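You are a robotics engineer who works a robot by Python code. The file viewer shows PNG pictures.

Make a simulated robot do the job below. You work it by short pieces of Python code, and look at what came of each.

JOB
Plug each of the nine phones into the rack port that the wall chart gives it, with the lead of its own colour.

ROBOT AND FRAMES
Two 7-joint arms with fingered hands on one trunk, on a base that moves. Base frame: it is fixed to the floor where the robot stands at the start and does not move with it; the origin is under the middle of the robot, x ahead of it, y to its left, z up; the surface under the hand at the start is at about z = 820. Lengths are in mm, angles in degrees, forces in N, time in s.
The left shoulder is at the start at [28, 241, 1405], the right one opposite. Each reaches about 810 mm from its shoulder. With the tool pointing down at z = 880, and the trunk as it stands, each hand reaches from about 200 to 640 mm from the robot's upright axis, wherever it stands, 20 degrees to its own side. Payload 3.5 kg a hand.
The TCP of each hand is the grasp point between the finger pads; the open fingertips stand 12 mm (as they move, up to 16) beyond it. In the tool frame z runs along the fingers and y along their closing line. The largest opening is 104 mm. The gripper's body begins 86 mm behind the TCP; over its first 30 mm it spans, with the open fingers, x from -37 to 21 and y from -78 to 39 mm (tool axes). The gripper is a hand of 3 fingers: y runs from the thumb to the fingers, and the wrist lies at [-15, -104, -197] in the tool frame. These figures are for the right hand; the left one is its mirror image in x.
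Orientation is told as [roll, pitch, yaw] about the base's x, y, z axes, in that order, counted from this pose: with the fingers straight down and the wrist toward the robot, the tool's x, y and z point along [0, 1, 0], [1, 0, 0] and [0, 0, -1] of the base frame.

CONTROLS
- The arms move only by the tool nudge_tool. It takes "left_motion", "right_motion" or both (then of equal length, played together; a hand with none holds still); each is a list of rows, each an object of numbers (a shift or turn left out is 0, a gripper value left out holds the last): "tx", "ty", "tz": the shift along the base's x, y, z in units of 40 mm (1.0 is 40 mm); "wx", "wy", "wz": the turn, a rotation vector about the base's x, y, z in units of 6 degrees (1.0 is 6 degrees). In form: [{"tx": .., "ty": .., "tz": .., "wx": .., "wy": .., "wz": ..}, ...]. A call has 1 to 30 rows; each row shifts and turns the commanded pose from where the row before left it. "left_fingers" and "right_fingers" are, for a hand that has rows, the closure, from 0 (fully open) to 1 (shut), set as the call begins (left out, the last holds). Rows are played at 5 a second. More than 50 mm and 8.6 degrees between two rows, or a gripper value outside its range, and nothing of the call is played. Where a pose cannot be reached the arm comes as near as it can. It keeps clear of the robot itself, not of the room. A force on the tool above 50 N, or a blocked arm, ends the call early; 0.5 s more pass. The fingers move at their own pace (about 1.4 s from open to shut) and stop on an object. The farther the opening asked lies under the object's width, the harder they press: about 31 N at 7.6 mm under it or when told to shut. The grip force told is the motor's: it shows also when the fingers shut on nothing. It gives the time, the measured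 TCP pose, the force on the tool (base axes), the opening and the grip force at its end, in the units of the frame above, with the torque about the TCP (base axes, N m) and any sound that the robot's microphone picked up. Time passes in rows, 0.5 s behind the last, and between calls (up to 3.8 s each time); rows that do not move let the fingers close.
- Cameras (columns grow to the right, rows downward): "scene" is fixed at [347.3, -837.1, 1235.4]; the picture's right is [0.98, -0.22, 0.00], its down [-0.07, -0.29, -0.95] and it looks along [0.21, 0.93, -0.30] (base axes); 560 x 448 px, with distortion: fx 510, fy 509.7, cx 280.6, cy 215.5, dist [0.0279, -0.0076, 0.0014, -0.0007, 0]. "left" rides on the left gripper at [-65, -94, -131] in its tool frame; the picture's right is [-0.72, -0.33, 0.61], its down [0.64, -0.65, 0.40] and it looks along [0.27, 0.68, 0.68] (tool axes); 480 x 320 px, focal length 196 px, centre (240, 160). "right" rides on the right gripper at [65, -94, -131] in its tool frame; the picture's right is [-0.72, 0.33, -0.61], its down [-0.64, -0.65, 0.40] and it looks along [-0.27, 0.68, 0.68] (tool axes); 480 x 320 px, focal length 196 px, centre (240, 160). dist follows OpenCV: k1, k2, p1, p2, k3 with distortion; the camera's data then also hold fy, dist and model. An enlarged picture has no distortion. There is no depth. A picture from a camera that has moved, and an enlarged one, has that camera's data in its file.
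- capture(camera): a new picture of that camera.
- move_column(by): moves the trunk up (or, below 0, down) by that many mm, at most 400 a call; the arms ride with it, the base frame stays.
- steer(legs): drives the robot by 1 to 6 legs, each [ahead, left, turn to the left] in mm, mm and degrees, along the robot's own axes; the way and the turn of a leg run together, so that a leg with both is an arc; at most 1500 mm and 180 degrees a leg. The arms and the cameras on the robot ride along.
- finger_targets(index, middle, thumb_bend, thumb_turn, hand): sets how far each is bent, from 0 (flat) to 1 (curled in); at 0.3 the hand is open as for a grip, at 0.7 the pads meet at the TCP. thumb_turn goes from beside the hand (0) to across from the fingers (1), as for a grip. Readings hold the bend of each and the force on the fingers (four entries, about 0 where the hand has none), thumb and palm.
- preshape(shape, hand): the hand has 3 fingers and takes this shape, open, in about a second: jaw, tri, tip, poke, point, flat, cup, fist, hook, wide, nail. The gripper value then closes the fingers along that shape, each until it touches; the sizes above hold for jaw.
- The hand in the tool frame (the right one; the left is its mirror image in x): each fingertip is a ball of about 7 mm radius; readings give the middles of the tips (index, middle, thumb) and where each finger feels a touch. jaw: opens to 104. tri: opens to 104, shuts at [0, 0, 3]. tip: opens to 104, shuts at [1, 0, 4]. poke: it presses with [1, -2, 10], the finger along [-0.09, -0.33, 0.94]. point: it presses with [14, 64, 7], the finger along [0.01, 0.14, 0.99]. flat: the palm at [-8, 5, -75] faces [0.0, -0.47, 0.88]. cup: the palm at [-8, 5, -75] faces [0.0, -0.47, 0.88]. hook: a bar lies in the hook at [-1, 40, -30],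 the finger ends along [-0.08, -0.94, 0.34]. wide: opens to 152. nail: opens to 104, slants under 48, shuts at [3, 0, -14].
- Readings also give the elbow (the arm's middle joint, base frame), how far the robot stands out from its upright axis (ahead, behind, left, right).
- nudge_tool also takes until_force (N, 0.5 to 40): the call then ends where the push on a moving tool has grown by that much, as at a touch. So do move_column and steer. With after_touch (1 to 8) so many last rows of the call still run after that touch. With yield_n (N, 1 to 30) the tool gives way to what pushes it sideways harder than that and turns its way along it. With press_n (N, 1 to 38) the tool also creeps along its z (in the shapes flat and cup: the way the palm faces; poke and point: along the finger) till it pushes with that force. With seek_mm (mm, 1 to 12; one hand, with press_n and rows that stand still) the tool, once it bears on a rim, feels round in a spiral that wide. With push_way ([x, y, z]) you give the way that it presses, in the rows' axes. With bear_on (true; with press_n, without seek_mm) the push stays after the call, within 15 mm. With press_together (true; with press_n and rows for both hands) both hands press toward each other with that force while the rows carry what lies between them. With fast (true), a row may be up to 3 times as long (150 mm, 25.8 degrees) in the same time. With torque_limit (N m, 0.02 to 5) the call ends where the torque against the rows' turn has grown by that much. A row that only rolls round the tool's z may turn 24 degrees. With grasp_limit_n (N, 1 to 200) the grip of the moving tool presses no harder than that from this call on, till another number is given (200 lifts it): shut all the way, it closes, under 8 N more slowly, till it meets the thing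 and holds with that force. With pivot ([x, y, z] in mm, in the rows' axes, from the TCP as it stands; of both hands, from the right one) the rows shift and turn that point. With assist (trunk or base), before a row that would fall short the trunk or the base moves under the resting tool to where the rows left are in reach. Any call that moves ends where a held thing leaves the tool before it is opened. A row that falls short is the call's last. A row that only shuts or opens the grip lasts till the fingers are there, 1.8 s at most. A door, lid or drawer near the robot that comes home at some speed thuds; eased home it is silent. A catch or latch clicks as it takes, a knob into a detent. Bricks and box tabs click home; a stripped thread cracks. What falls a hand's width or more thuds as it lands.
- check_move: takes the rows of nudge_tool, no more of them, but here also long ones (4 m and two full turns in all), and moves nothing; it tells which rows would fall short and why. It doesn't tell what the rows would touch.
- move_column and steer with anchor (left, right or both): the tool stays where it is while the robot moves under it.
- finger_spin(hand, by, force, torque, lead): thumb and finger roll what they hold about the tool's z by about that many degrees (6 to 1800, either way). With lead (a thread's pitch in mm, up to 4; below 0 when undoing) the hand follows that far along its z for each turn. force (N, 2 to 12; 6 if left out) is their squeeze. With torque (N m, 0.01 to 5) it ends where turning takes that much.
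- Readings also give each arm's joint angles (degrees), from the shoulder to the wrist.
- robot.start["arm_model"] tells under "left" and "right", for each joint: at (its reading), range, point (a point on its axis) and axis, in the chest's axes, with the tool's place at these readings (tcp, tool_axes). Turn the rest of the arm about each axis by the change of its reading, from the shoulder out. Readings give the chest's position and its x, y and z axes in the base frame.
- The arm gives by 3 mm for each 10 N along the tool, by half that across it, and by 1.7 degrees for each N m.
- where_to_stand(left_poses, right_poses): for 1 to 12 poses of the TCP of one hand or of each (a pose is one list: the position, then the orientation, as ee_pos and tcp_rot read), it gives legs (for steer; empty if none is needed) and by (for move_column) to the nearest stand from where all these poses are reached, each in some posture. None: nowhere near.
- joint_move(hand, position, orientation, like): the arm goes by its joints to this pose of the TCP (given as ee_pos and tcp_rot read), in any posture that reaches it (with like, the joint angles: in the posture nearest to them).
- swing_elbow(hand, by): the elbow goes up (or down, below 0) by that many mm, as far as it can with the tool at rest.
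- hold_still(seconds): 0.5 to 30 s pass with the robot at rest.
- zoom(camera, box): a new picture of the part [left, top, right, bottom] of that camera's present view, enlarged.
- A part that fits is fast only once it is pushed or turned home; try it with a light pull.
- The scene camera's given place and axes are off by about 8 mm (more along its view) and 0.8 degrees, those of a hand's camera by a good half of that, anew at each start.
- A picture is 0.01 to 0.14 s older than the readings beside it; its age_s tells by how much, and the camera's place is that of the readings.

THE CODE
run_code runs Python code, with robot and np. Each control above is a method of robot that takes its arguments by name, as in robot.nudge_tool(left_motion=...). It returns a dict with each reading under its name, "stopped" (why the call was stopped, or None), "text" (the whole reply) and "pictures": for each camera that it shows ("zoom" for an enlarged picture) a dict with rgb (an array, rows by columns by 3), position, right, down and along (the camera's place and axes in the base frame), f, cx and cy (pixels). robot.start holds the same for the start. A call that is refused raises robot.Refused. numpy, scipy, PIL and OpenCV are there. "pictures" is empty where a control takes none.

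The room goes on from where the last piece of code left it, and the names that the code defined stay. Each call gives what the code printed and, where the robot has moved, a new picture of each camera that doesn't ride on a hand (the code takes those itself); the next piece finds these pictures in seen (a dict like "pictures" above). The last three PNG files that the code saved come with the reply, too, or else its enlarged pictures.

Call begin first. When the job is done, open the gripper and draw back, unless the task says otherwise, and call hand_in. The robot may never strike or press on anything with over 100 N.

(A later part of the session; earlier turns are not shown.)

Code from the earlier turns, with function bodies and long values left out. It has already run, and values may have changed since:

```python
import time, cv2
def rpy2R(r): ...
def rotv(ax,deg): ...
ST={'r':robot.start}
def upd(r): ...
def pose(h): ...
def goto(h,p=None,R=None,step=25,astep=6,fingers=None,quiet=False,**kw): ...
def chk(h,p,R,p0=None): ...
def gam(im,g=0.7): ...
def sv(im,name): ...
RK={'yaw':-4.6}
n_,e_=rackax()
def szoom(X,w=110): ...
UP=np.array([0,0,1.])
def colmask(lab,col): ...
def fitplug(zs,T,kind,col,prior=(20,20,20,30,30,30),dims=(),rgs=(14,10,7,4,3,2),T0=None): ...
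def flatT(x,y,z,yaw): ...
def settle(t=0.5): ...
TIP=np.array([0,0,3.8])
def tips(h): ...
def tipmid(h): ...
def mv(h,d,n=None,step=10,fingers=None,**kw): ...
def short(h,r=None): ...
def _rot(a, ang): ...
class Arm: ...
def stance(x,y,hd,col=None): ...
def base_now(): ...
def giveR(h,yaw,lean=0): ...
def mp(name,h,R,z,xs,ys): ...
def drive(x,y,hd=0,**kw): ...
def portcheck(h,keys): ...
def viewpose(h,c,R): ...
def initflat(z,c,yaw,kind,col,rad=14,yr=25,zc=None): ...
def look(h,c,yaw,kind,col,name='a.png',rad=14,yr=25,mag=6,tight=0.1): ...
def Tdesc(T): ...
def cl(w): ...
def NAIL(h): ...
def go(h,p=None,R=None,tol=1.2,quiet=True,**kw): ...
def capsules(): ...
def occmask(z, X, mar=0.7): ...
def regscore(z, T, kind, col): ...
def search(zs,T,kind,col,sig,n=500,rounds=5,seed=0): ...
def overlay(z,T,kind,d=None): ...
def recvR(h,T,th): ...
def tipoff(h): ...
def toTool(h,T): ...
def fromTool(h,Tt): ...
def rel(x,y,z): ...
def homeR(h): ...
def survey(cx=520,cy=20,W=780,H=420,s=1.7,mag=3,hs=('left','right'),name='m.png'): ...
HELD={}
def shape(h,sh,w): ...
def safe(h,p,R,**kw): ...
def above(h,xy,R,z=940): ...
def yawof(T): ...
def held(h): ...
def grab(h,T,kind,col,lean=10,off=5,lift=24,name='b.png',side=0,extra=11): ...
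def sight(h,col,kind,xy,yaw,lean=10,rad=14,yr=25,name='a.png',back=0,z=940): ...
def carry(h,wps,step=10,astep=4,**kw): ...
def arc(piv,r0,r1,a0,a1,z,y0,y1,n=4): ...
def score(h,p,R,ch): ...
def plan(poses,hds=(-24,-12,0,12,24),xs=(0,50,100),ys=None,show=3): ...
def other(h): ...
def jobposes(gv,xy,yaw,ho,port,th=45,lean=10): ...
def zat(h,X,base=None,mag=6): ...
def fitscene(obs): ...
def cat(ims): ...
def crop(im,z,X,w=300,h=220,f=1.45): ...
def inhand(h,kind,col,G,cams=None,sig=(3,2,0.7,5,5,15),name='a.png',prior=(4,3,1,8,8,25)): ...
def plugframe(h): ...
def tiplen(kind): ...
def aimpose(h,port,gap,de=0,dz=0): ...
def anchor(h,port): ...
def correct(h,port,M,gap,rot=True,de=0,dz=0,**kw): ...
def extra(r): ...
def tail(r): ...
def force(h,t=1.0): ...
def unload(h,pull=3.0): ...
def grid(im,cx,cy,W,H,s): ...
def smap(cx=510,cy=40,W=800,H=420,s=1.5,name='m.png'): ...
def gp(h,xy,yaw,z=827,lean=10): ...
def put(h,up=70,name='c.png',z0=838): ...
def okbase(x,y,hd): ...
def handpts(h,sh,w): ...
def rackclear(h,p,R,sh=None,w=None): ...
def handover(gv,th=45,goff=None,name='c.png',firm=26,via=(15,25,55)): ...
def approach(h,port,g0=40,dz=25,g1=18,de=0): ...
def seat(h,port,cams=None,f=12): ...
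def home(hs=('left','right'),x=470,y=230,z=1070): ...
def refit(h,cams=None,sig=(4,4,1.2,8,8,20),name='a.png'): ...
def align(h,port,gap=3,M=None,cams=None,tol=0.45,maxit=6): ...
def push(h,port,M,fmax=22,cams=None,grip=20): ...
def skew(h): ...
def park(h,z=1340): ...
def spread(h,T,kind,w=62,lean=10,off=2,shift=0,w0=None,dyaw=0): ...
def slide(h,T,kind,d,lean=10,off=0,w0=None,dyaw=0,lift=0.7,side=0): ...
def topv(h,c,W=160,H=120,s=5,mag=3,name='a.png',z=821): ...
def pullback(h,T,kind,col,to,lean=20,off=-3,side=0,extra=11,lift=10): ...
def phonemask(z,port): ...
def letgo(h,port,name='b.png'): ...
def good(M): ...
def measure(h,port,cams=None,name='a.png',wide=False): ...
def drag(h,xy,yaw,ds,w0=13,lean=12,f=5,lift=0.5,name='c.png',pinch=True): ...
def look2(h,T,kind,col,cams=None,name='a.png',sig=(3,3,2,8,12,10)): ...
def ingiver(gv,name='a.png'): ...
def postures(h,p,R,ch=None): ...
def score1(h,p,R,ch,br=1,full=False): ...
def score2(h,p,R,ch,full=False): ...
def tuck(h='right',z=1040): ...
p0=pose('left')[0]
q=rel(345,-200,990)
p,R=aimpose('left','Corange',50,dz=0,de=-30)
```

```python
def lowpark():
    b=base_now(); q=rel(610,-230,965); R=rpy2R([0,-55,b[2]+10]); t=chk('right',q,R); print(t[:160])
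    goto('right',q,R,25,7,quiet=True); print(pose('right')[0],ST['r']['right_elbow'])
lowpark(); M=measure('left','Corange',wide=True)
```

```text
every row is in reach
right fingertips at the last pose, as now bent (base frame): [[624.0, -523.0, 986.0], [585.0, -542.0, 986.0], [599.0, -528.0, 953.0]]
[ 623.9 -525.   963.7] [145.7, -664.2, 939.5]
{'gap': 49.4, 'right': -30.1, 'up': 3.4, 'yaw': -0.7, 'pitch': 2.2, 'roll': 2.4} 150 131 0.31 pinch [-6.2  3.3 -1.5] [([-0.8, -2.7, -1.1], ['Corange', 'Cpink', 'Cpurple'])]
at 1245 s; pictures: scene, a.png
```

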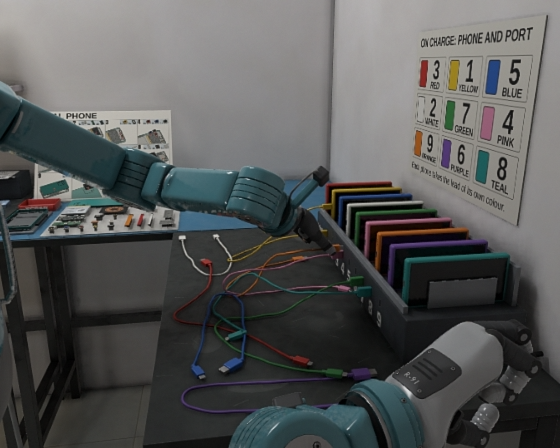

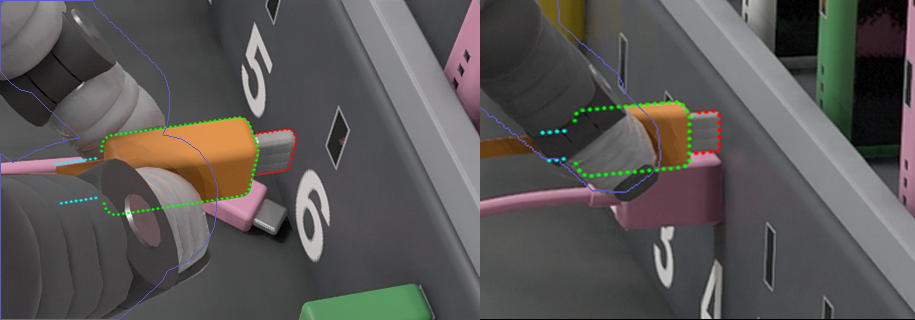

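```python
approach('left','Corange',g0=30,dz=0,g1=18); M,ok=align('left','Corange'); print(ok,force('left',0.5))
```

```text
clear 8.1 [65.0, 19.1, -66.3, 83.1, 4.9, -106.3, 152.0] True
{'gap': 18.7, 'right': -4.0, 'up': 3.0, 'yaw': 0.6, 'pitch': -0.7, 'roll': 0.0} 133 125 0.22 pinch [-5.5  1.5  0.1] [([-0.3, -2.0, -0.8], ['Corange', 'Cpink', 'Cpurple'])]
{'gap': 4.4, 'right': 0.1, 'up': -2.1, 'yaw': 0.3, 'pitch': -0.8, 'roll': -0.0} 142 136 0.27 pinch [-5.3  3.1 -0.4] [([-1.1, -2.3, -0.7], ['Corange', 'Cpink', 'Cpurple'])]
{'gap': 2.5, 'right': 0.4, 'up': -0.5, 'yaw': 0.0, 'pitch': -0.7, 'roll': -0.6} 130 128 0.27 pinch [-5.8  3.1 -0.1] [([-1.3, -2.5, -0.7], ['Corange', 'Cpink', 'Cpurple'])]
True [-0.747 -0.54   0.8  ]
at 1249 s; pictures: scene, a.png
```

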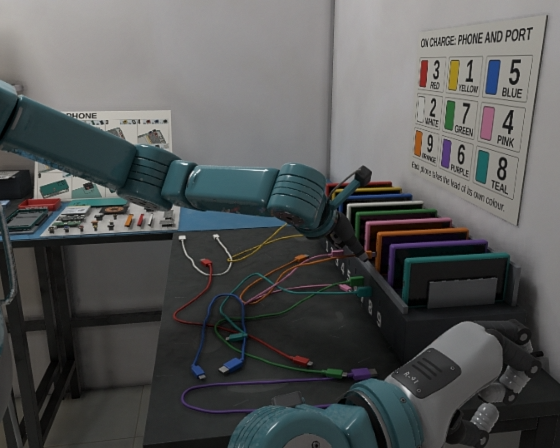

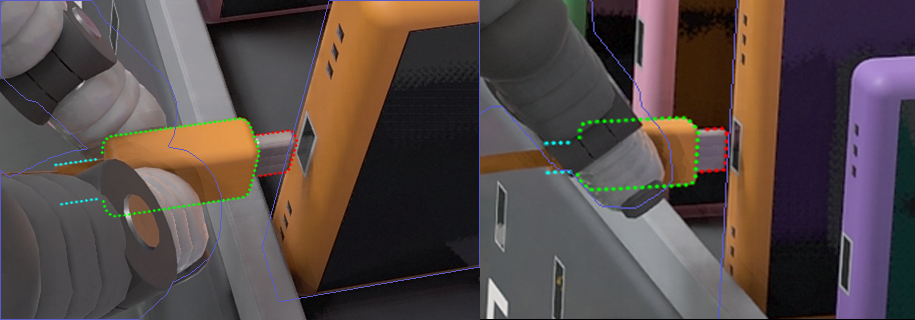

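```python
def pushC(h,port,M,fmax=17,cams=None):
    log=[]; r=mv(h,n_*(M['gap']+3.0),step=1); snap='snap' in tail(r); F=force(h,0.5); M=measure(h,port,cams,wide=True); log.append(np.round(F,1).tolist())
    if M['gap']>-0.3 and F[0]<-2.5: print('not entering',log); return M,False
    for i in range(8):
        if snap: break
        de=float(np.clip(F[1]*0.15,-0.4,0.4)); dz=float(np.clip(F[2]*0.1,-0.3,0.3))
        r=mv(h,n_*(2.5 if F[0]>-7 else 1.6)+e_*de+UP*dz,n=3,fingers=1.0,grasp_limit_n=18 if i else 14); t=tail(r); F=force(h,0.5); t+=tail(ST['r']); snap|='snap' in t; log.append(np.round(F,1).tolist()+([t] if t else []))
        if not snap and i in (1,3): M=measure(h,port,cams,wide=True)
        if F[0]<-fmax or not held(h) or abs(M['yaw'])>10 or abs(M['pitch'])>10: break
    print('forces',log,'snap',snap)
    if snap: M=seat(h,port,cams,9)
    return M,snap
correct('left','Corange',M,2.5,rot=False); M=measure('left','Corange',wide=True)
if abs(M['right'])<0.6 and abs(M['up'])<0.6:
    M,ok=pushC('left','Corange',M); print(ok)
    if ok and M['gap']<-5.9: letgo('left','Corange'); smap()
```

```text
{'gap': 2.4, 'right': 0.6, 'up': 0.8, 'yaw': -0.5, 'pitch': 0.3, 'roll': 0.1} 127 121 0.28 pinch [-5.5  3.8 -1.1] [([-0.4, -2.7, -1.7], ['Corange', 'Cpink', 'Cpurple'])]
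at 1250 s; pictures: scene, a.png
```

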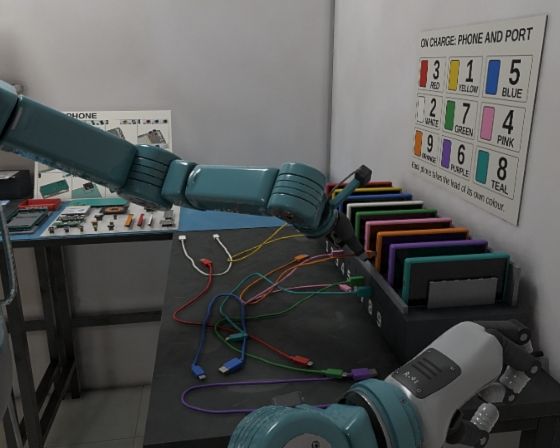

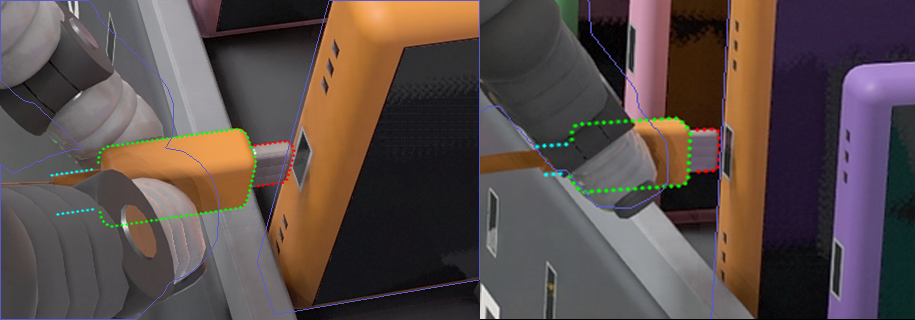

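```python
mv('left',-e_*0.45-UP*0.5,n=1); M=measure('left','Corange',wide=True)
if abs(M['right'])<0.8 and abs(M['up'])<0.9:
    M,ok=pushC('left','Corange',M); print(ok)
    if ok and M['gap']<-5.9: letgo('left','Corange'); smap()
```

```text
{'gap': 2.4, 'right': 0.6, 'up': 1.0, 'yaw': -0.1, 'pitch': -0.1, 'roll': -0.0} 127 121 0.25 pinch [-5.5  3.5 -1.4] [([-0.4, -2.8, -1.7], ['Corange', 'Cpink', 'Cpurple'])]
at 1250 s; pictures: scene, a.png
```

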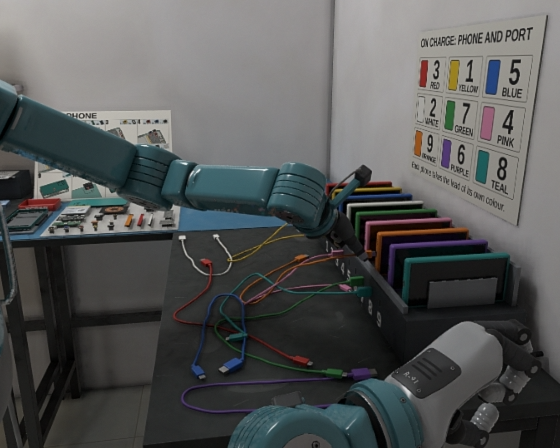

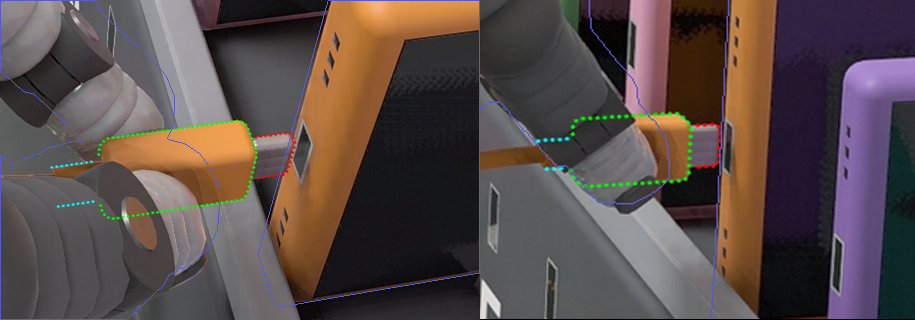

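```python
correct('left','Corange',M,1.5,rot=False); M=measure('left','Corange',wide=True)
if abs(M['right'])<0.8 and abs(M['up'])<1.0:
    M,ok=pushC('left','Corange',M); print(ok)
    if ok and M['gap']<-5.9: letgo('left','Corange'); smap()
```

```text
{'gap': 2.3, 'right': -0.7, 'up': -0.2, 'yaw': 0.5, 'pitch': -0.9, 'roll': -0.5} 131 125 0.22 pinch [-5.6  3.7 -0.6] [([-0.4, -2.6, -1.4], ['Corange', 'Cpink', 'Cpurple'])]
{'gap': -1.2, 'right': -0.1, 'up': -0.8, 'yaw': -3.2, 'pitch': 0.5, 'roll': 0.2} 94 90 0.29 pinch [-4.7  1.3 -1.2] [([-0.1, -1.8, -0.4], ['Corange', 'Cpink', 'Cpurple'])]
{'gap': -1.9, 'right': 0.1, 'up': -0.7, 'yaw': -9.0, 'pitch': -2.2, 'roll': 0.3} 114 98 0.44 pinch [-4.5  1.8  0.9] [([-0.8, -1.4, -1.0], ['Corange', 'Cpink', 'Cpurple'])]
{'gap': -3.7, 'right': 0.5, 'up': -0.7, 'yaw': -9.9, 'pitch': -0.3, 'roll': -0.9} 61 47 0.44 pinch [-3.6  3.3  0.7] [([-0.2, -2.9, -1.5], ['Corange', 'Cpink', 'Cpurple'])]
forces [[-4.6, -0.7, 1.0], [-5.4, 0.0, 1.1], [-8.3, 0.9, 1.5], [-10.7, -0.5, -0.6], [-13.6, 0.1, 1.2], [-11.0, 1.0, -0.5, 'heard: snap']] snap True
seat [-10.2   0.9   0.4]
{'gap': -7.1, 'right': 0.3, 'up': 1.3, 'yaw': -7.1, 'pitch': 2.9, 'roll': -2.7} 30 25 0.25 pinch [-3.   0.8  1.1] [([-1.0, -1.6, -0.4], ['Cpink', 'Cpurple'])]
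True
{'gap': -6.4, 'right': 0.1, 'up': 1.0, 'yaw': -4.1, 'pitch': 2.2, 'roll': -2.1} 29 23 0.56 pinch [-5.   2.1  1.1] [([-1.0, -1.8, -0.4], ['Cpink', 'Cpurple', 'A9'])]
light pull [ 0.7  0.6 -0.1]
left [665.7, -95.2, 932.8] F [1.0, 0.6, 0.5] T [0.03, -0.04, 0.0] w 17.6 gf 0.1 ff [0.0, 0.1, 0.1, 0.0, 0.1, 0.0] tips [0.4, 17.4, 4.6] [0.2, -19.0, 3.0] touch None stop None []
left [619.9, -94.3, 1010.6] F [-0.3, -0.2, -0.6] T [0.0, 0.0, 0.01] w 17.6 gf 0.1 ff [0.0, 0.0, 0.0, 0.1, 0.0, 0.0] tips [0.4, 17.4, 4.6] [0.2, -19.0, 3.0] touch None stop None []
at 1270 s; pictures: scene, a.png, b.png, m.png
```

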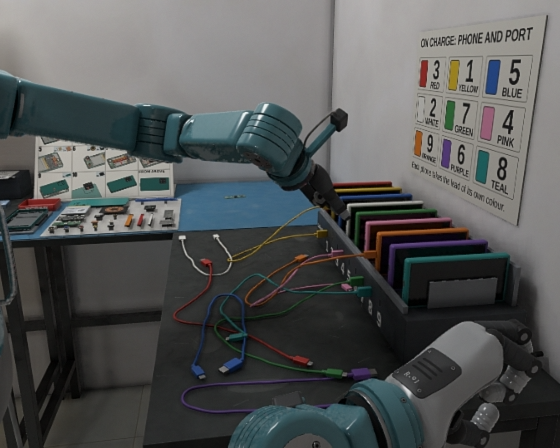

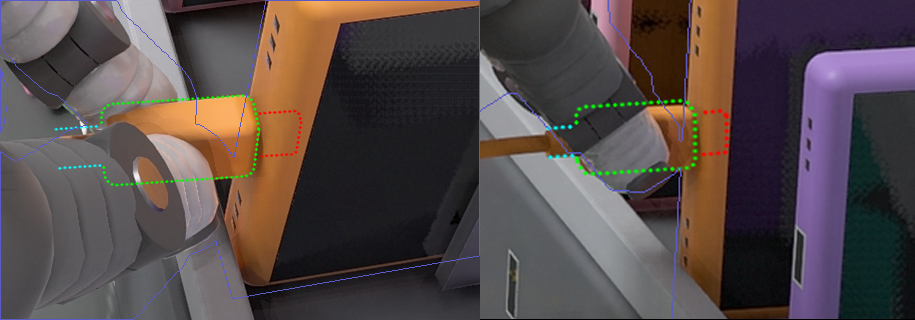

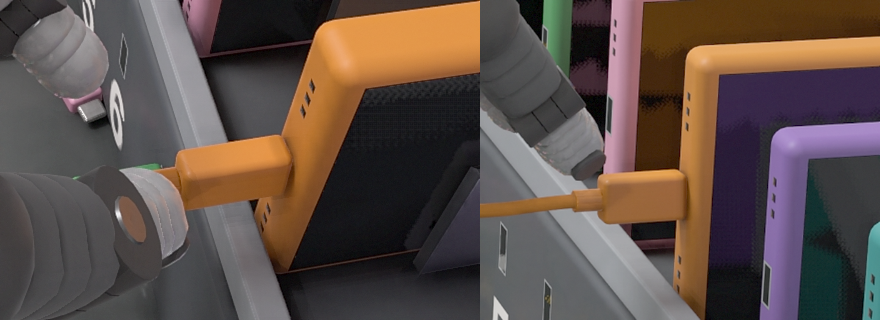

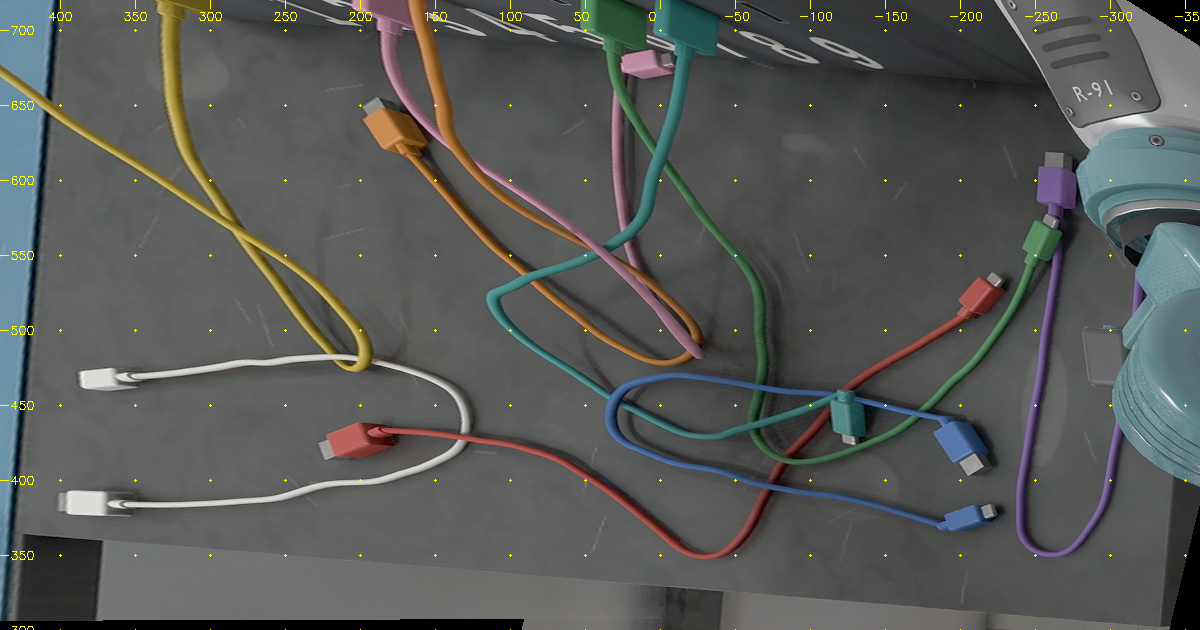

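```python
home(('left',)); drive(60,-150,0); home(('right',))
safe('right',np.array([560,10,1000.]),giveR('right',-20,10),tol=None,step=30)
topv('right',(560,30),W=400,H=280,s=3.2,mag=1,name='m.png'); zs=zat('right',np.array([520,20,830.]),mag=2.3); sv(cv2.resize(gam(zs['rgb']),None,fx=2,fy=2,interpolation=cv2.INTER_CUBIC),'a.png')
zs=zat('left',np.array([580,20,830.]),mag=2.0); sv(cv2.resize(gam(zs['rgb']),None,fx=2,fy=2,interpolation=cv2.INTER_CUBIC),'b.png')
```

```text
base [  59.106 -152.022    0.974] [54.2, -152.8, 1.2] [628.0, 240.0, 578.0, 431.0]
at 1281 s; pictures: scene, m.png, a.png, b.png
```

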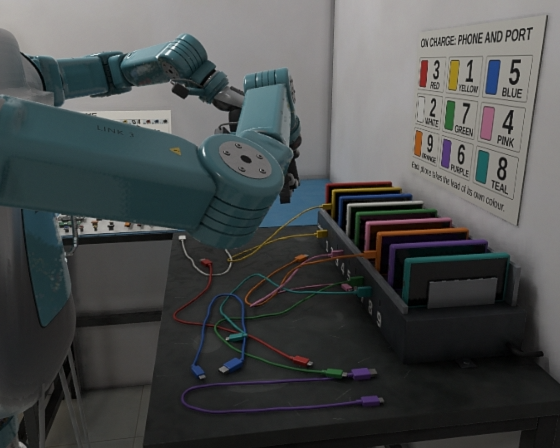

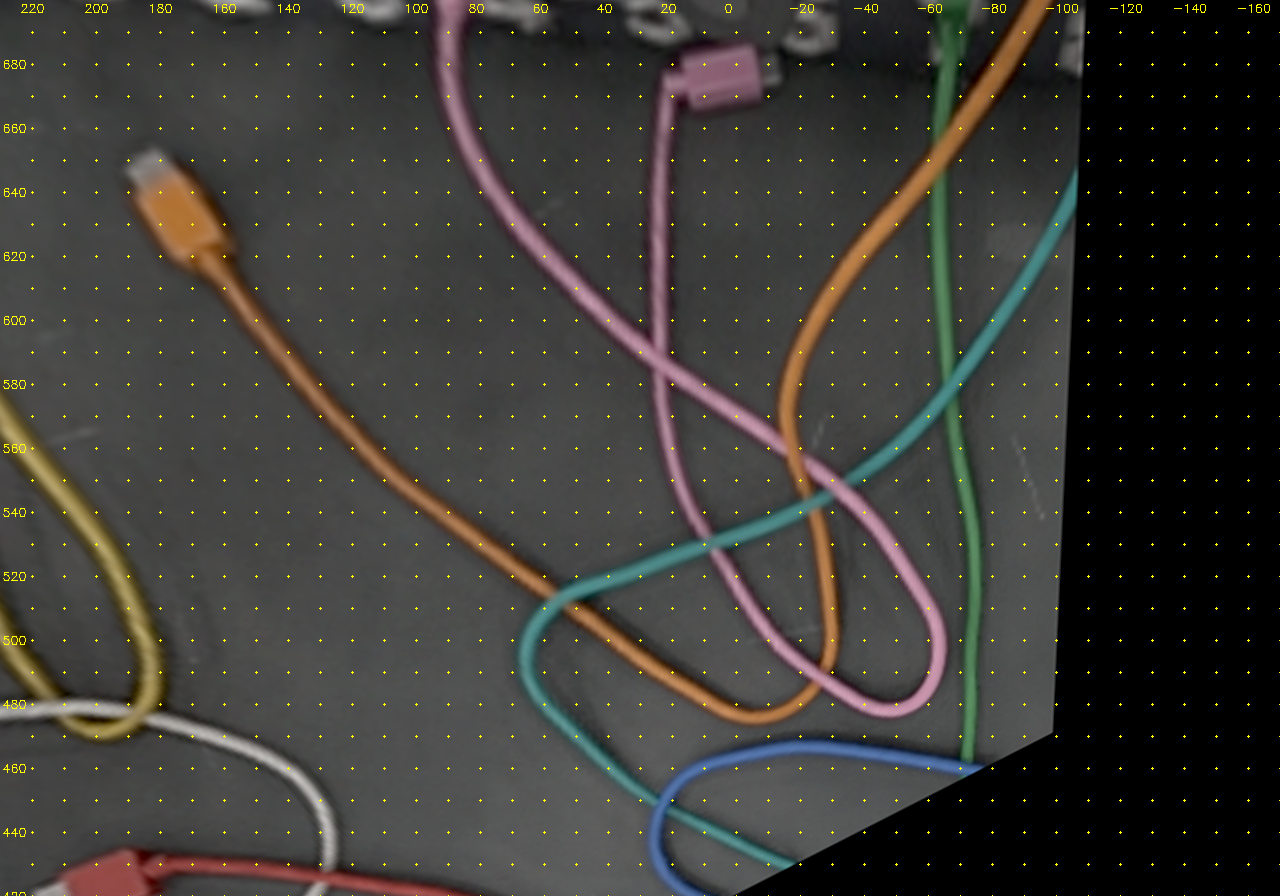

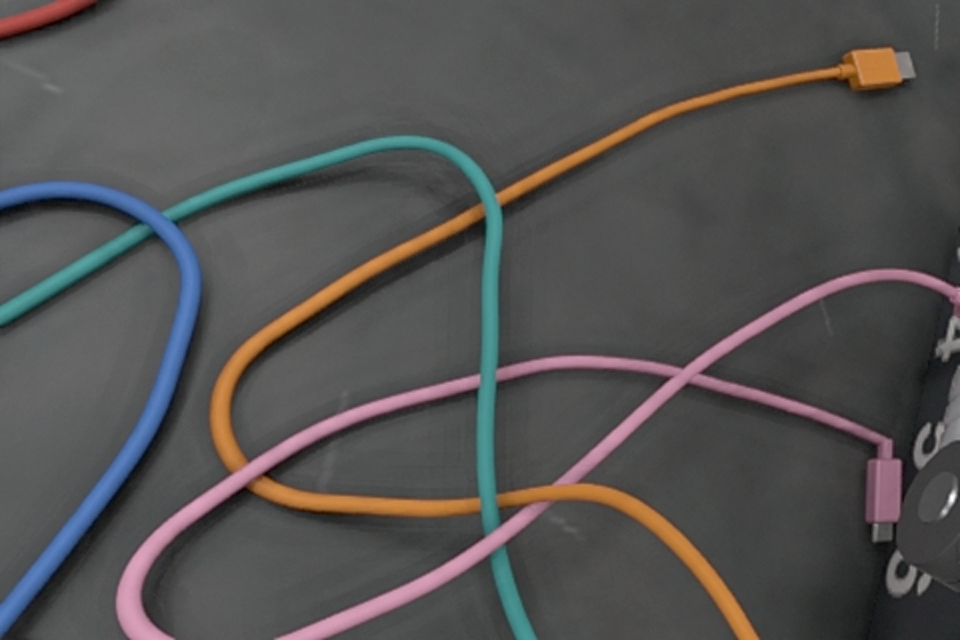

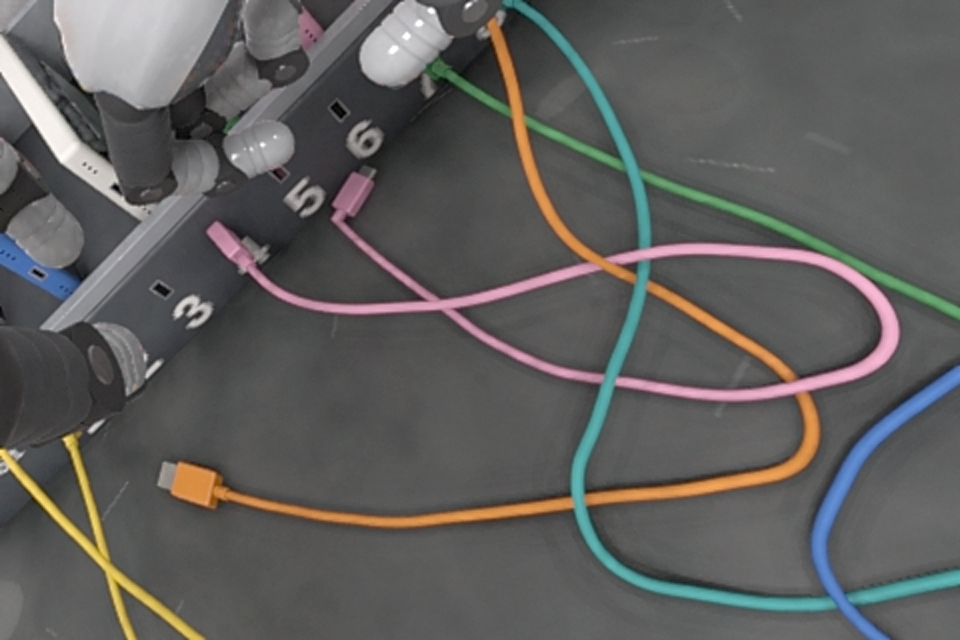

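```python
home()
R=giveR('right',25,18); pd=np.array([620,162,828.])-R@TIP; print(rackclear('right',pd,R,'tip',15))
P=[('right',pd,R),gp('right',(588,132),38,lean=16)]+jobposes('right',(588,132),25,(600,70,0),'A4')[1:4]
st=plan(P,hds=(0,12,24),show=5)
```

```text
33.8
(np.float64(35.1), 50, -50, 24, [40.0, 40.0, 54.0, 42.0, 50.0])
(np.float64(34.5), 100, -75, 24, [39.0, 41.0, 45.0, 47.0, 39.0])
(np.float64(34.3), 50, 75, 12, [42.0, 42.0, 55.0, 39.0, 38.0])
(np.float64(34.0), 50, -25, 24, [45.0, 46.0, 50.0, 39.0, 47.0])
(np.float64(33.2), 100, -50, 24, [44.0, 46.0, 41.0, 41.0, 38.0])
at 1285 s; pictures: scene
```

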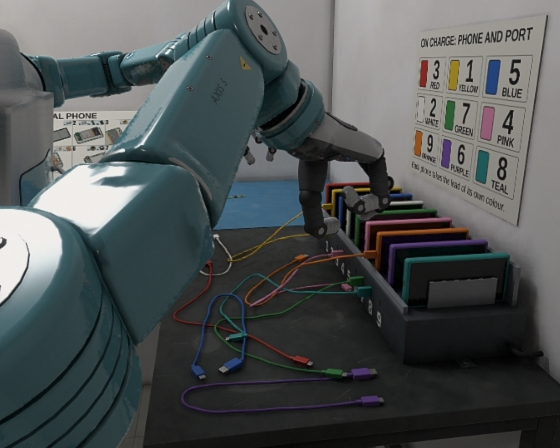

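```python
drive(70,-60,24)
T,ok=sight('right','orange','A',(632,172),30,lean=18,back=35,z=1000); print(ok); topv('right',(600,140),W=200,H=160,s=4,mag=1.5,name='b.png')
```

```text
base [ 70.788 -59.64   24.375] [69.9, -64.4, 24.5] [524.0, 240.0, 578.0, 568.0]
orange A {'c': [632.3, 171.8, 823.0], 'yaw': 34.1, 'pitch_up': -0.8, 'roll': -0.6} 167 153 0.31
True
at 1292 s; pictures: scene, a.png, b.png
```

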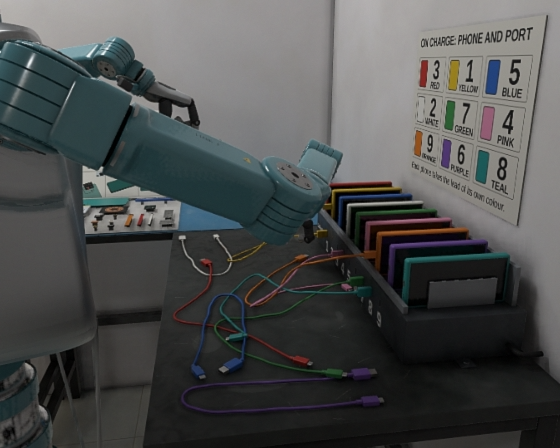

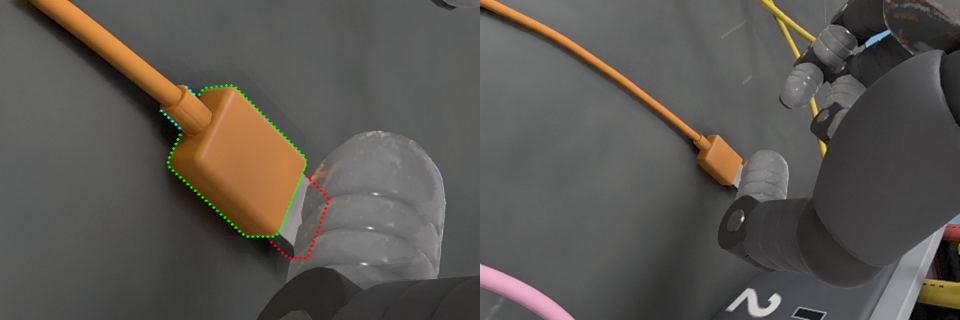

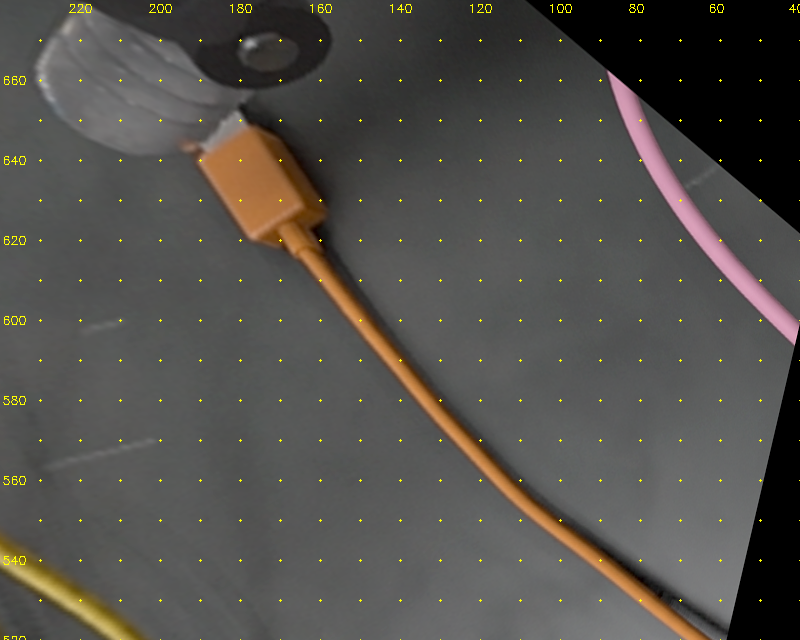

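```python
g=T[0]-T[1][:,0]*18
drag('right',g[:2],30,[(-42,-32)],lean=18,w0=14,f=6,lift=0.2)
T,ok=sight('right','orange','A',(590,140),34,lean=14,back=10,rad=20,yr=40); print(ok)
for ln in (10,16):
    _,p,R=gp('right',T[0][:2],yawof(T),lean=ln); print(ln,rackclear('right',p,R,'nail',27),score('right',p,R,stance(*base_now())))
```

```text
rack clear 29.7
right [618.3, 161.2, 834.3] F [-0.8, -0.5, 0.2] T [0.0, 0.02, 0.01] w 0.1 gf 3.3 ff [0.0, 0.0, 0.1, 0.0, 0.0, 0.1] tips [3.1, 1.9, 2.8] [-0.3, -5.3, 4.6] touch None stop None []
drag at z 830.7
orange A {'c': [591.9, 150.0, 823.0], 'yaw': 46.8, 'pitch_up': -0.1, 'roll': 0.2} 206 204 0.12
True
10 4.6 8.033602455538812
16 13.8 28.192025795437985
at 1310 s; pictures: scene, c.png, a.png
```

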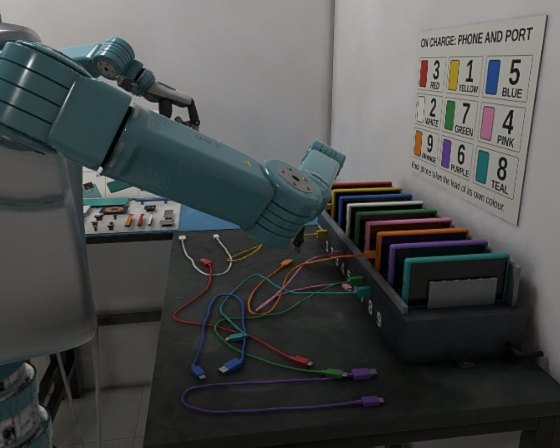

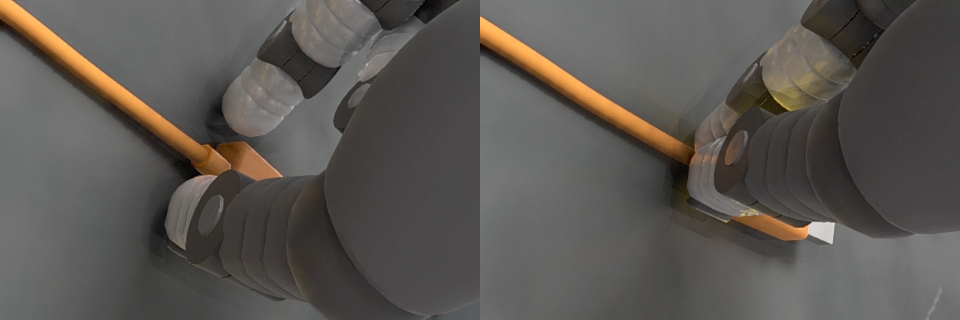

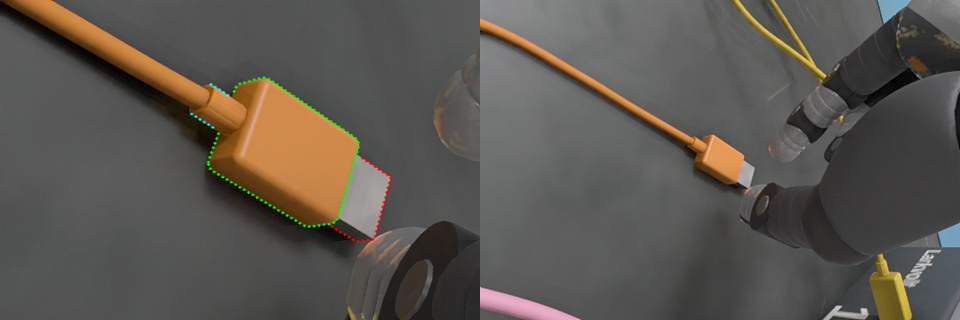

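```python
if grab('right',T,'A','orange',lean=16,off=5.5):
    HELD['right']['lean']=12
    ok=carry('right',[(592,135,868,38),(600,100,895,18),(604,72,912,0)]); print(ok)
    if ok: Tg=ingiver('right')
```

```text
tips at z 827.6 [[6.5, 16.5, -8.2], None, None] w 12.3
right [598.6, 159.5, 836.9] F [0.3, -1.0, -0.2] T [0.01, -0.01, 0.01] w 12.0 gf 3.0 ff [2.7, 0.0, 0.1, 0.0, 2.6, 0.1] tips [3.1, 11.6, -14.4] [1.5, -14.0, -15.3] touch [[3.1, 6.7, -14.0], None, [3.4, -9.6, -13.9]] stop None []
right [617.8, 73.7, 902.5] F [0.0, 0.3, 0.5] T [0.03, -0.01, 0.01] w 12.1 gf 3.4 ff [2.6, 0.0, 0.0, 0.1, 2.6, 0.0] tips [3.1, 11.6, -14.4] [1.5, -14.0, -15.3] touch [[2.7, 7.0, -13.0], None, [2.6, -8.2, -13.8]] stop None []
True
in giver {'c': [607.0, 73.1, 908.8], 'yaw': 0.2, 'pitch_up': 0.7, 'roll': -0.1} 172 157 0.17 pinch at [ 5.5 -0.7  7.7]
at 1325 s; pictures: scene, b.png, a.png
```

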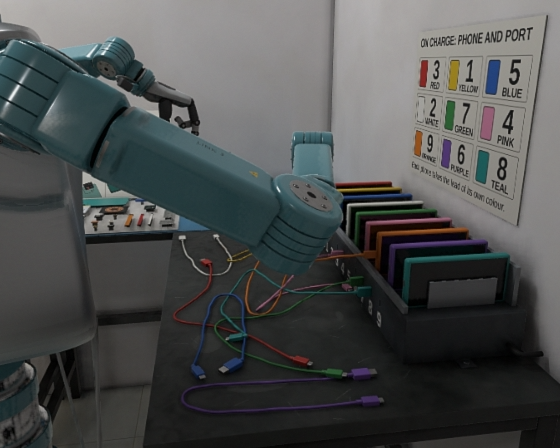

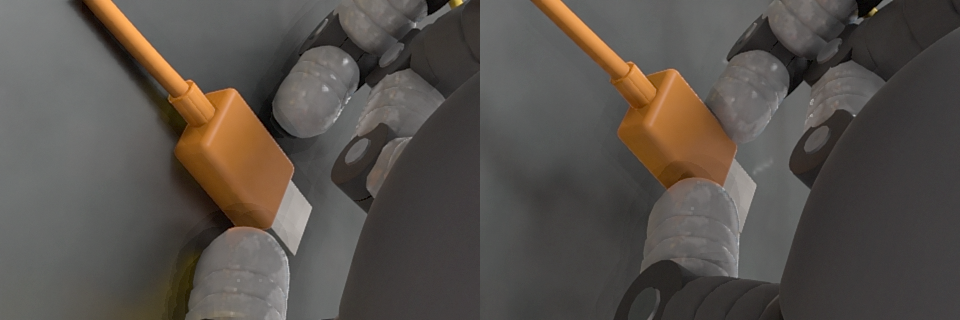

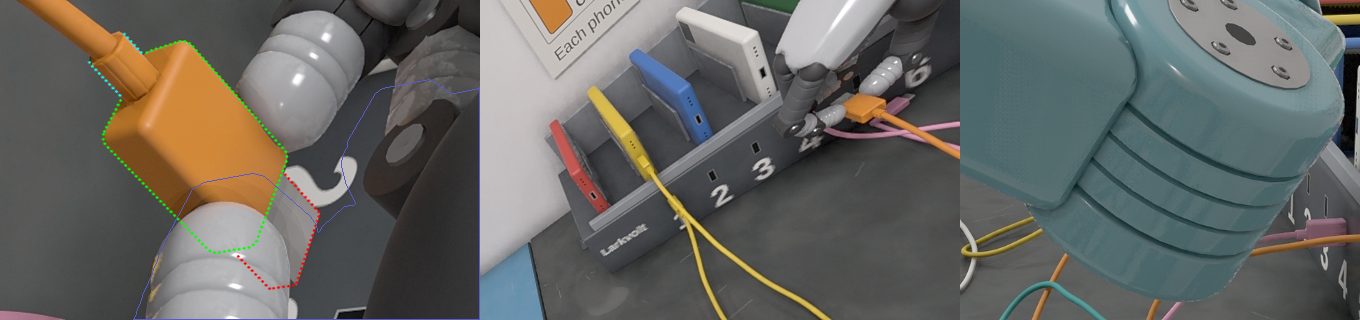

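```python
handover('right'); print(held('left'),skew('left'))
p=pose('right')[0]; goto('right',[p[0]-20,p[1]-40,1050],None,step=30,quiet=True); tuck()
def plan2(P,ys,xs=(0,30,55,80),hds=(0,12,24),show=6):
    out=[]
    for y in ys:
        for x in xs:
            for hd in hds:
                if not okbase(x,y,hd): continue
                ch=stance(x,y,hd); sc=[round(score2('left',*q,ch)) for q in P]; out.append((min(sc),x,y,hd,sc))
    out.sort(reverse=True)
    for o in out[:show]: print(o,score2('left',*P[-1],stance(*o[1:4]),True))
    return out[0][1:4]
st=plan2([aimpose('left','A9',55,dz=60),aimpose('left','A9',30,dz=10),aimpose('left','A9',-10)],range(-475,-275,25))
```

```text
in giver {'c': [607.0, 73.2, 908.7], 'yaw': 0.2, 'pitch_up': 0.7, 'roll': 0.1} 172 157 0.16 pinch at [ 5.4 -0.7  7.7]
approach error [-1.5 -0.   0.9] None
in receiver {'c': [604.0, 71.7, 909.4], 'yaw': 1.5, 'pitch_up': 3.0, 'roll': -0.9} 131 126 0.29 pinch at [-3.7  1.2  1. ] grip 9.3
True [-0.4 -1.5  2.4]
tuck [ 552.7  -60.7 1043.7] [ 553.1   -59.27 1040.  ] elbow rel [ 216. -430. 1023.] [565.0, 240.0, 382.0, 502.0]
(28, 0, -475, 12, [28, 34, 33]) (33, [242.0, -148.0, 1022.0], [58.0, 10.0, -54.0, 60.0, -10.0, -75.0, 136.0])
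(26, 0, -450, 12, [26, 31, 30]) (30, [247.0, -137.0, 1022.0], [58.0, 7.0, -56.0, 60.0, -11.0, -77.0, 138.0])
(23, 0, -425, 12, [23, 29, 28]) (28, [259.0, -116.0, 1039.0], [63.0, 7.0, -67.0, 58.0, -4.0, -79.0, 144.0])
(21, 0, -475, 0, [21, 30, 36]) (36, [239.0, -160.0, 967.0], [39.0, 17.0, -26.0, 80.0, -23.0, -79.0, 124.0])
(20, 0, -400, 12, [20, 28, 26]) (26, [264.0, -108.0, 1040.0], [63.0, 3.0, -68.0, 56.0, -4.0, -80.0, 146.0])
(19, 0, -375, 12, [19, 25, 23]) (23, [268.0, -102.0, 1043.0], [64.0, -0.0, -69.0, 53.0, -4.0, -81.0, 147.0])
at 1347 s; pictures: scene, c.png
```

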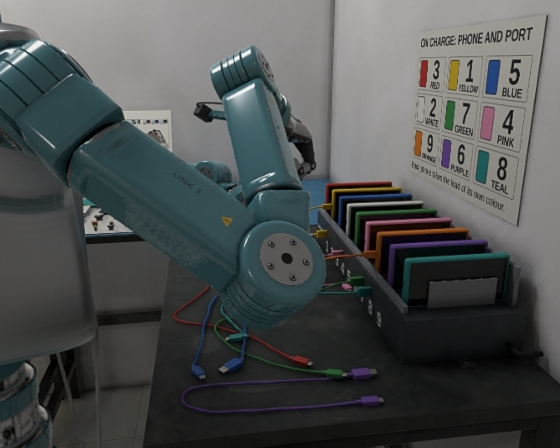

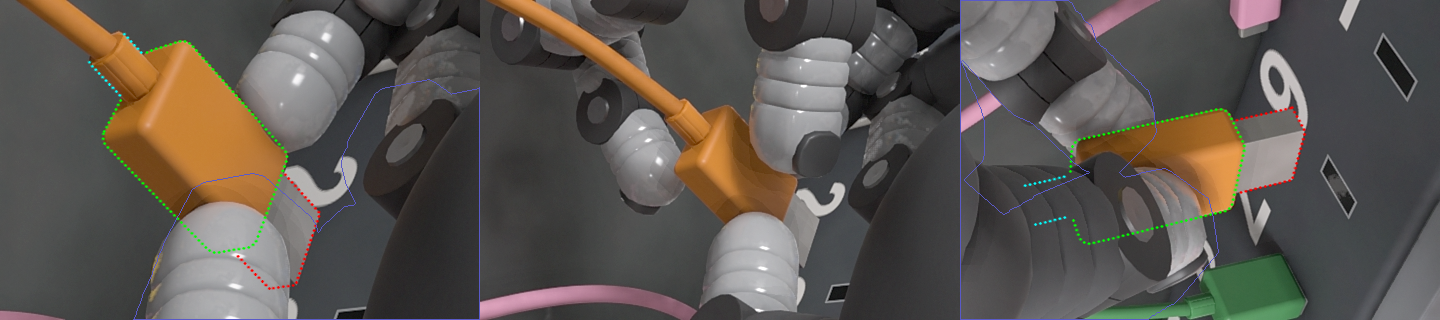

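```python
drive(30,-200,14,anchor='left'); print(held('left'),pose('left')[0])
def plugpose(h,c,yaw=None):
    R=rotv(UP,0 if yaw is None else yaw-RK['yaw'])@plugframe(h)@HELD[h]['Tt'][1].T; return np.array(c,float)-R@HELD[h]['Tt'][0],R
safe('left',*plugpose('left',(598,45,925)),tol=None,step=8,astep=5); short('left')
drive(0,-290,12,anchor='left'); lowpark(); print(held('left'),pose('left')[0],ST['r']['left_joint angles'])
```

```text
base [  29.892 -203.298   14.162] [28.2, -201.9, 14.1] [637.0, 240.0, 485.0, 502.0]
True [597.3  77.  906.6]
left [592.1, 45.5, 930.9] F [0.4, 0.4, -0.3] T [0.03, -0.01, -0.02] w 0.0 gf 7.8 ff [8.8, 0.1, 0.0, 0.1, 8.9, 0.0] tips [-0.6, 8.2, 4.4] [-0.1, -10.3, 1.9] touch [[-0.4, 4.4, 5.0], None, [-0.7, -5.0, 3.8]] stop None []
base [   0.218 -288.685   11.93 ] [-4.6, -289.1, 11.9] [670.0, 240.0, 430.0, 502.0]
every row is in reach
right fingertips at the last pose, as now bent (base frame): [[645.0, -384.0, 990.0], [609.0, -410.0, 988.0], [619.0, -394.0, 954.0]]
[ 645.9 -384.2  964. ] [206.0, -612.0, 936.0]
True [592.1  44.7 930.2] [69.5, 28.4, -76.6, 89.3, 10.5, -91.1, 149.1]
at 1362 s; pictures: scene
```

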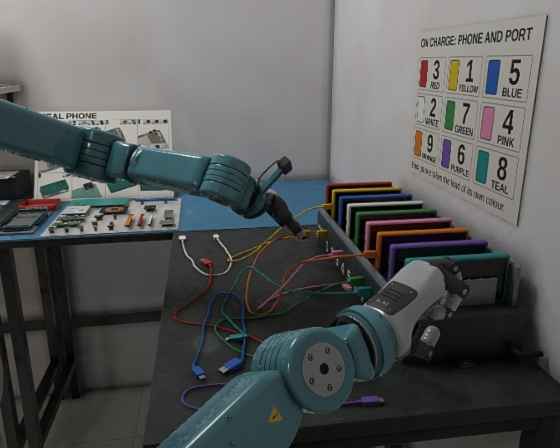

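```python
safe('left',*plugpose('left',(588,20,950)),tol=None,step=8)
r=goto('left',*plugpose('left',(585,-50,952)),step=8,until_force=5,quiet=True); short('left')
drive(0,-400,12,anchor='left'); print(held('left'),pose('left')[0],ST['r']['left_joint angles'],ST['r']['right_elbow'])
sv(cat([gam(zat('left',tipmid('left'),mag=2)['rgb']),gam(szoom(np.array([560,-20,870.]),170)['rgb'],0.6)]),'a.png')
```

```text
left [579.8, -49.4, 953.0] F [-0.4, 1.9, -0.4] T [0.02, -0.03, -0.03] w 0.0 gf 8.1 ff [8.9, 0.0, 0.0, 0.0, 8.8, 0.0] tips [-0.6, 8.2, 4.4] [-0.1, -10.3, 1.9] touch [[-1.4, 3.8, 6.0], None, [0.1, -4.7, 3.3]] stop None []
base [  -1.069 -399.749   12.018] [-7.1, -399.5, 12.0] [662.0, 240.0, 450.0, 429.0]
True [578.8 -49.4 954.1] [70.2, 32.6, -74.7, 95.2, 11.7, -93.6, 147.1] [204.4, -724.2, 933.0]
at 1370 s; pictures: scene, a.png
```

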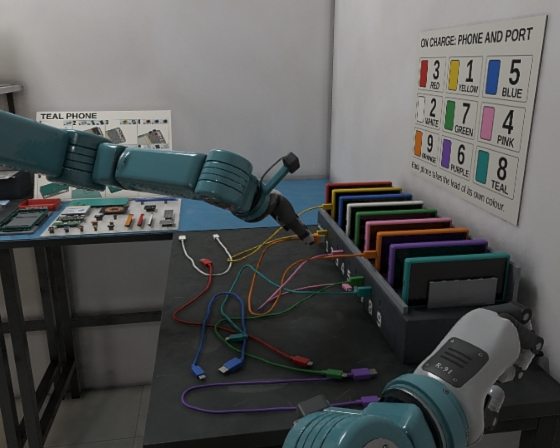

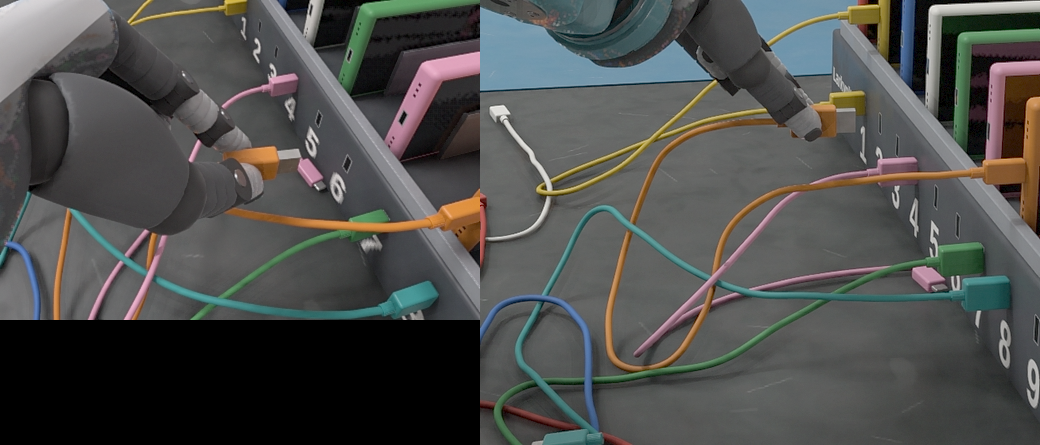

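```python
r=goto('left',*plugpose('left',(585,-160,948)),step=8,until_force=5,quiet=True); short('left')
r=goto('left',*aimpose('left','A9',50,dz=25,de=10),step=8,until_force=5,quiet=True); short('left')
if held('left') and not r['stopped']:
    approach('left','A9',g0=35,dz=8); M,ok=align('left','A9'); print(ok,force('left',0.5))
```

```text
left [576.2, -157.8, 951.7] F [-0.5, -0.4, 0.2] T [-0.01, -0.01, 0.03] w 0.0 gf 8.5 ff [9.3, 0.1, 0.0, 0.0, 9.2, 0.0] tips [0.0, 7.9, 4.7] [-0.8, -9.9, 2.9] touch [[-0.6, 2.8, 4.6], None, [-0.8, -4.8, 4.2]] stop None []
left [590.4, -154.8, 894.6] F [-0.3, -0.2, -0.9] T [0.01, -0.01, -0.03] w 0.0 gf 7.8 ff [9.0, 0.1, 0.0, 0.0, 9.2, 0.0] tips [0.0, 7.9, 4.7] [-0.1, -9.7, 2.3] touch [[-0.9, 3.3, 4.1], None, [-0.6, -5.0, 3.7]] stop None []
clear 8.0 [67.0, 9.5, -80.0, 66.7, 5.3, -85.7, 153.6] True
{'gap': 16.7, 'right': 2.0, 'up': -2.2, 'yaw': -3.5, 'pitch': 0.1, 'roll': -0.8} 186 140 0.48 pinch [-2.6  5.8 -1.1] [([-1.2, -2.0, -1.5], ['A9', 'Cpurple', 'Cteal'])]
{'gap': 5.9, 'right': -1.0, 'up': 0.2, 'yaw': 0.3, 'pitch': -0.4, 'roll': -0.8} 162 137 0.43 pinch [-3.8  3.7  0.3] [([-0.7, -2.0, -1.1], ['A9', 'Cpurple', 'Cteal'])]
{'gap': 2.5, 'right': 0.2, 'up': -0.1, 'yaw': 0.2, 'pitch': -0.3, 'roll': -0.3} 193 148 0.48 pinch [-3.3  5.4  0.4] [([-1.2, -1.0, -1.3], ['A9', 'Cpurple', 'Cteal'])]
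True [-0.515 -0.158  0.3  ]
at 1382 s; pictures: scene, a.png
```

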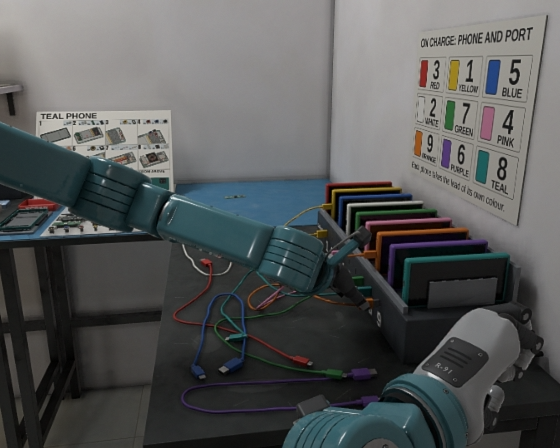

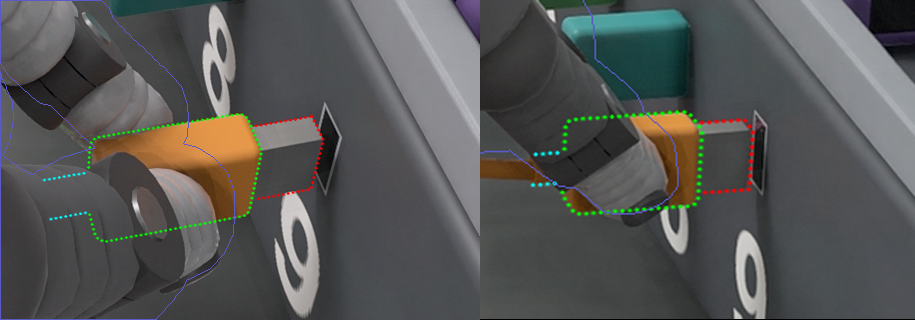

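```python
M,ok=push('left','A9',M); print(ok)
if ok and M['gap']<-9.4: letgo('left','A9')
```

```text
{'gap': -1.2, 'right': -0.3, 'up': -0.9, 'yaw': 2.9, 'pitch': -2.4, 'roll': 0.6} 196 150 0.52 pinch [-6.4  3.6 -1.1] [([0.6, -2.0, -1.5], ['Cpurple', 'Cteal', 'Cpink'])]
{'gap': -4.4, 'right': 0.5, 'up': 0.1, 'yaw': -4.0, 'pitch': 0.1, 'roll': 2.2} 147 136 0.34 pinch [-3.8  4.  -2.1] [([-0.2, -2.2, -1.3], ['Cpurple', 'Cteal', 'Cpink'])]
forces [[-4.3, -0.0, 1.1], [-5.8, -0.6, 0.3], [-9.5, -0.3, 1.5], [-13.5, -0.2, 1.4], [-11.8, -0.9, 0.5, 'heard: snap']] snap True
seat [-12.4  -1.3   0.9]
{'gap': -9.9, 'right': 1.3, 'up': 0.3, 'yaw': -4.2, 'pitch': 0.8, 'roll': 2.4} 122 112 0.32 pinch [-3.8  3.3 -2.6] [([0.5, -3.2, -1.6], ['Cpurple', 'Cteal'])]
True
{'gap': -10.0, 'right': 1.1, 'up': 0.7, 'yaw': -0.3, 'pitch': 1.1, 'roll': 0.3} 122 100 0.38 pinch [-2.6  6.5 -0.9] [([-0.7, -2.2, -1.7], ['Cpurple', 'Cteal', 'Cpink'])]
light pull [ 4.  -0.8 -2.5]
left [651.7, -152.7, 873.5] F [1.1, 0.4, 0.9] T [-0.03, -0.03, -0.01] w 17.7 gf 0.0 ff [0.1, 0.0, 0.0, 0.0, 0.1, 0.0] tips [0.0, 15.8, 4.4] [-0.4, -18.2, 2.7] touch None stop None []
left [603.4, -154.1, 948.8] F [0.4, 0.6, -0.2] T [0.0, 0.02, 0.02] w 17.7 gf 0.0 ff [0.0, 0.0, 0.0, 0.0, 0.0, 0.1] tips [0.0, 15.8, 4.4] [-0.4, -18.2, 2.7] touch None stop None []
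at 1398 s; pictures: scene, a.png, b.png
```

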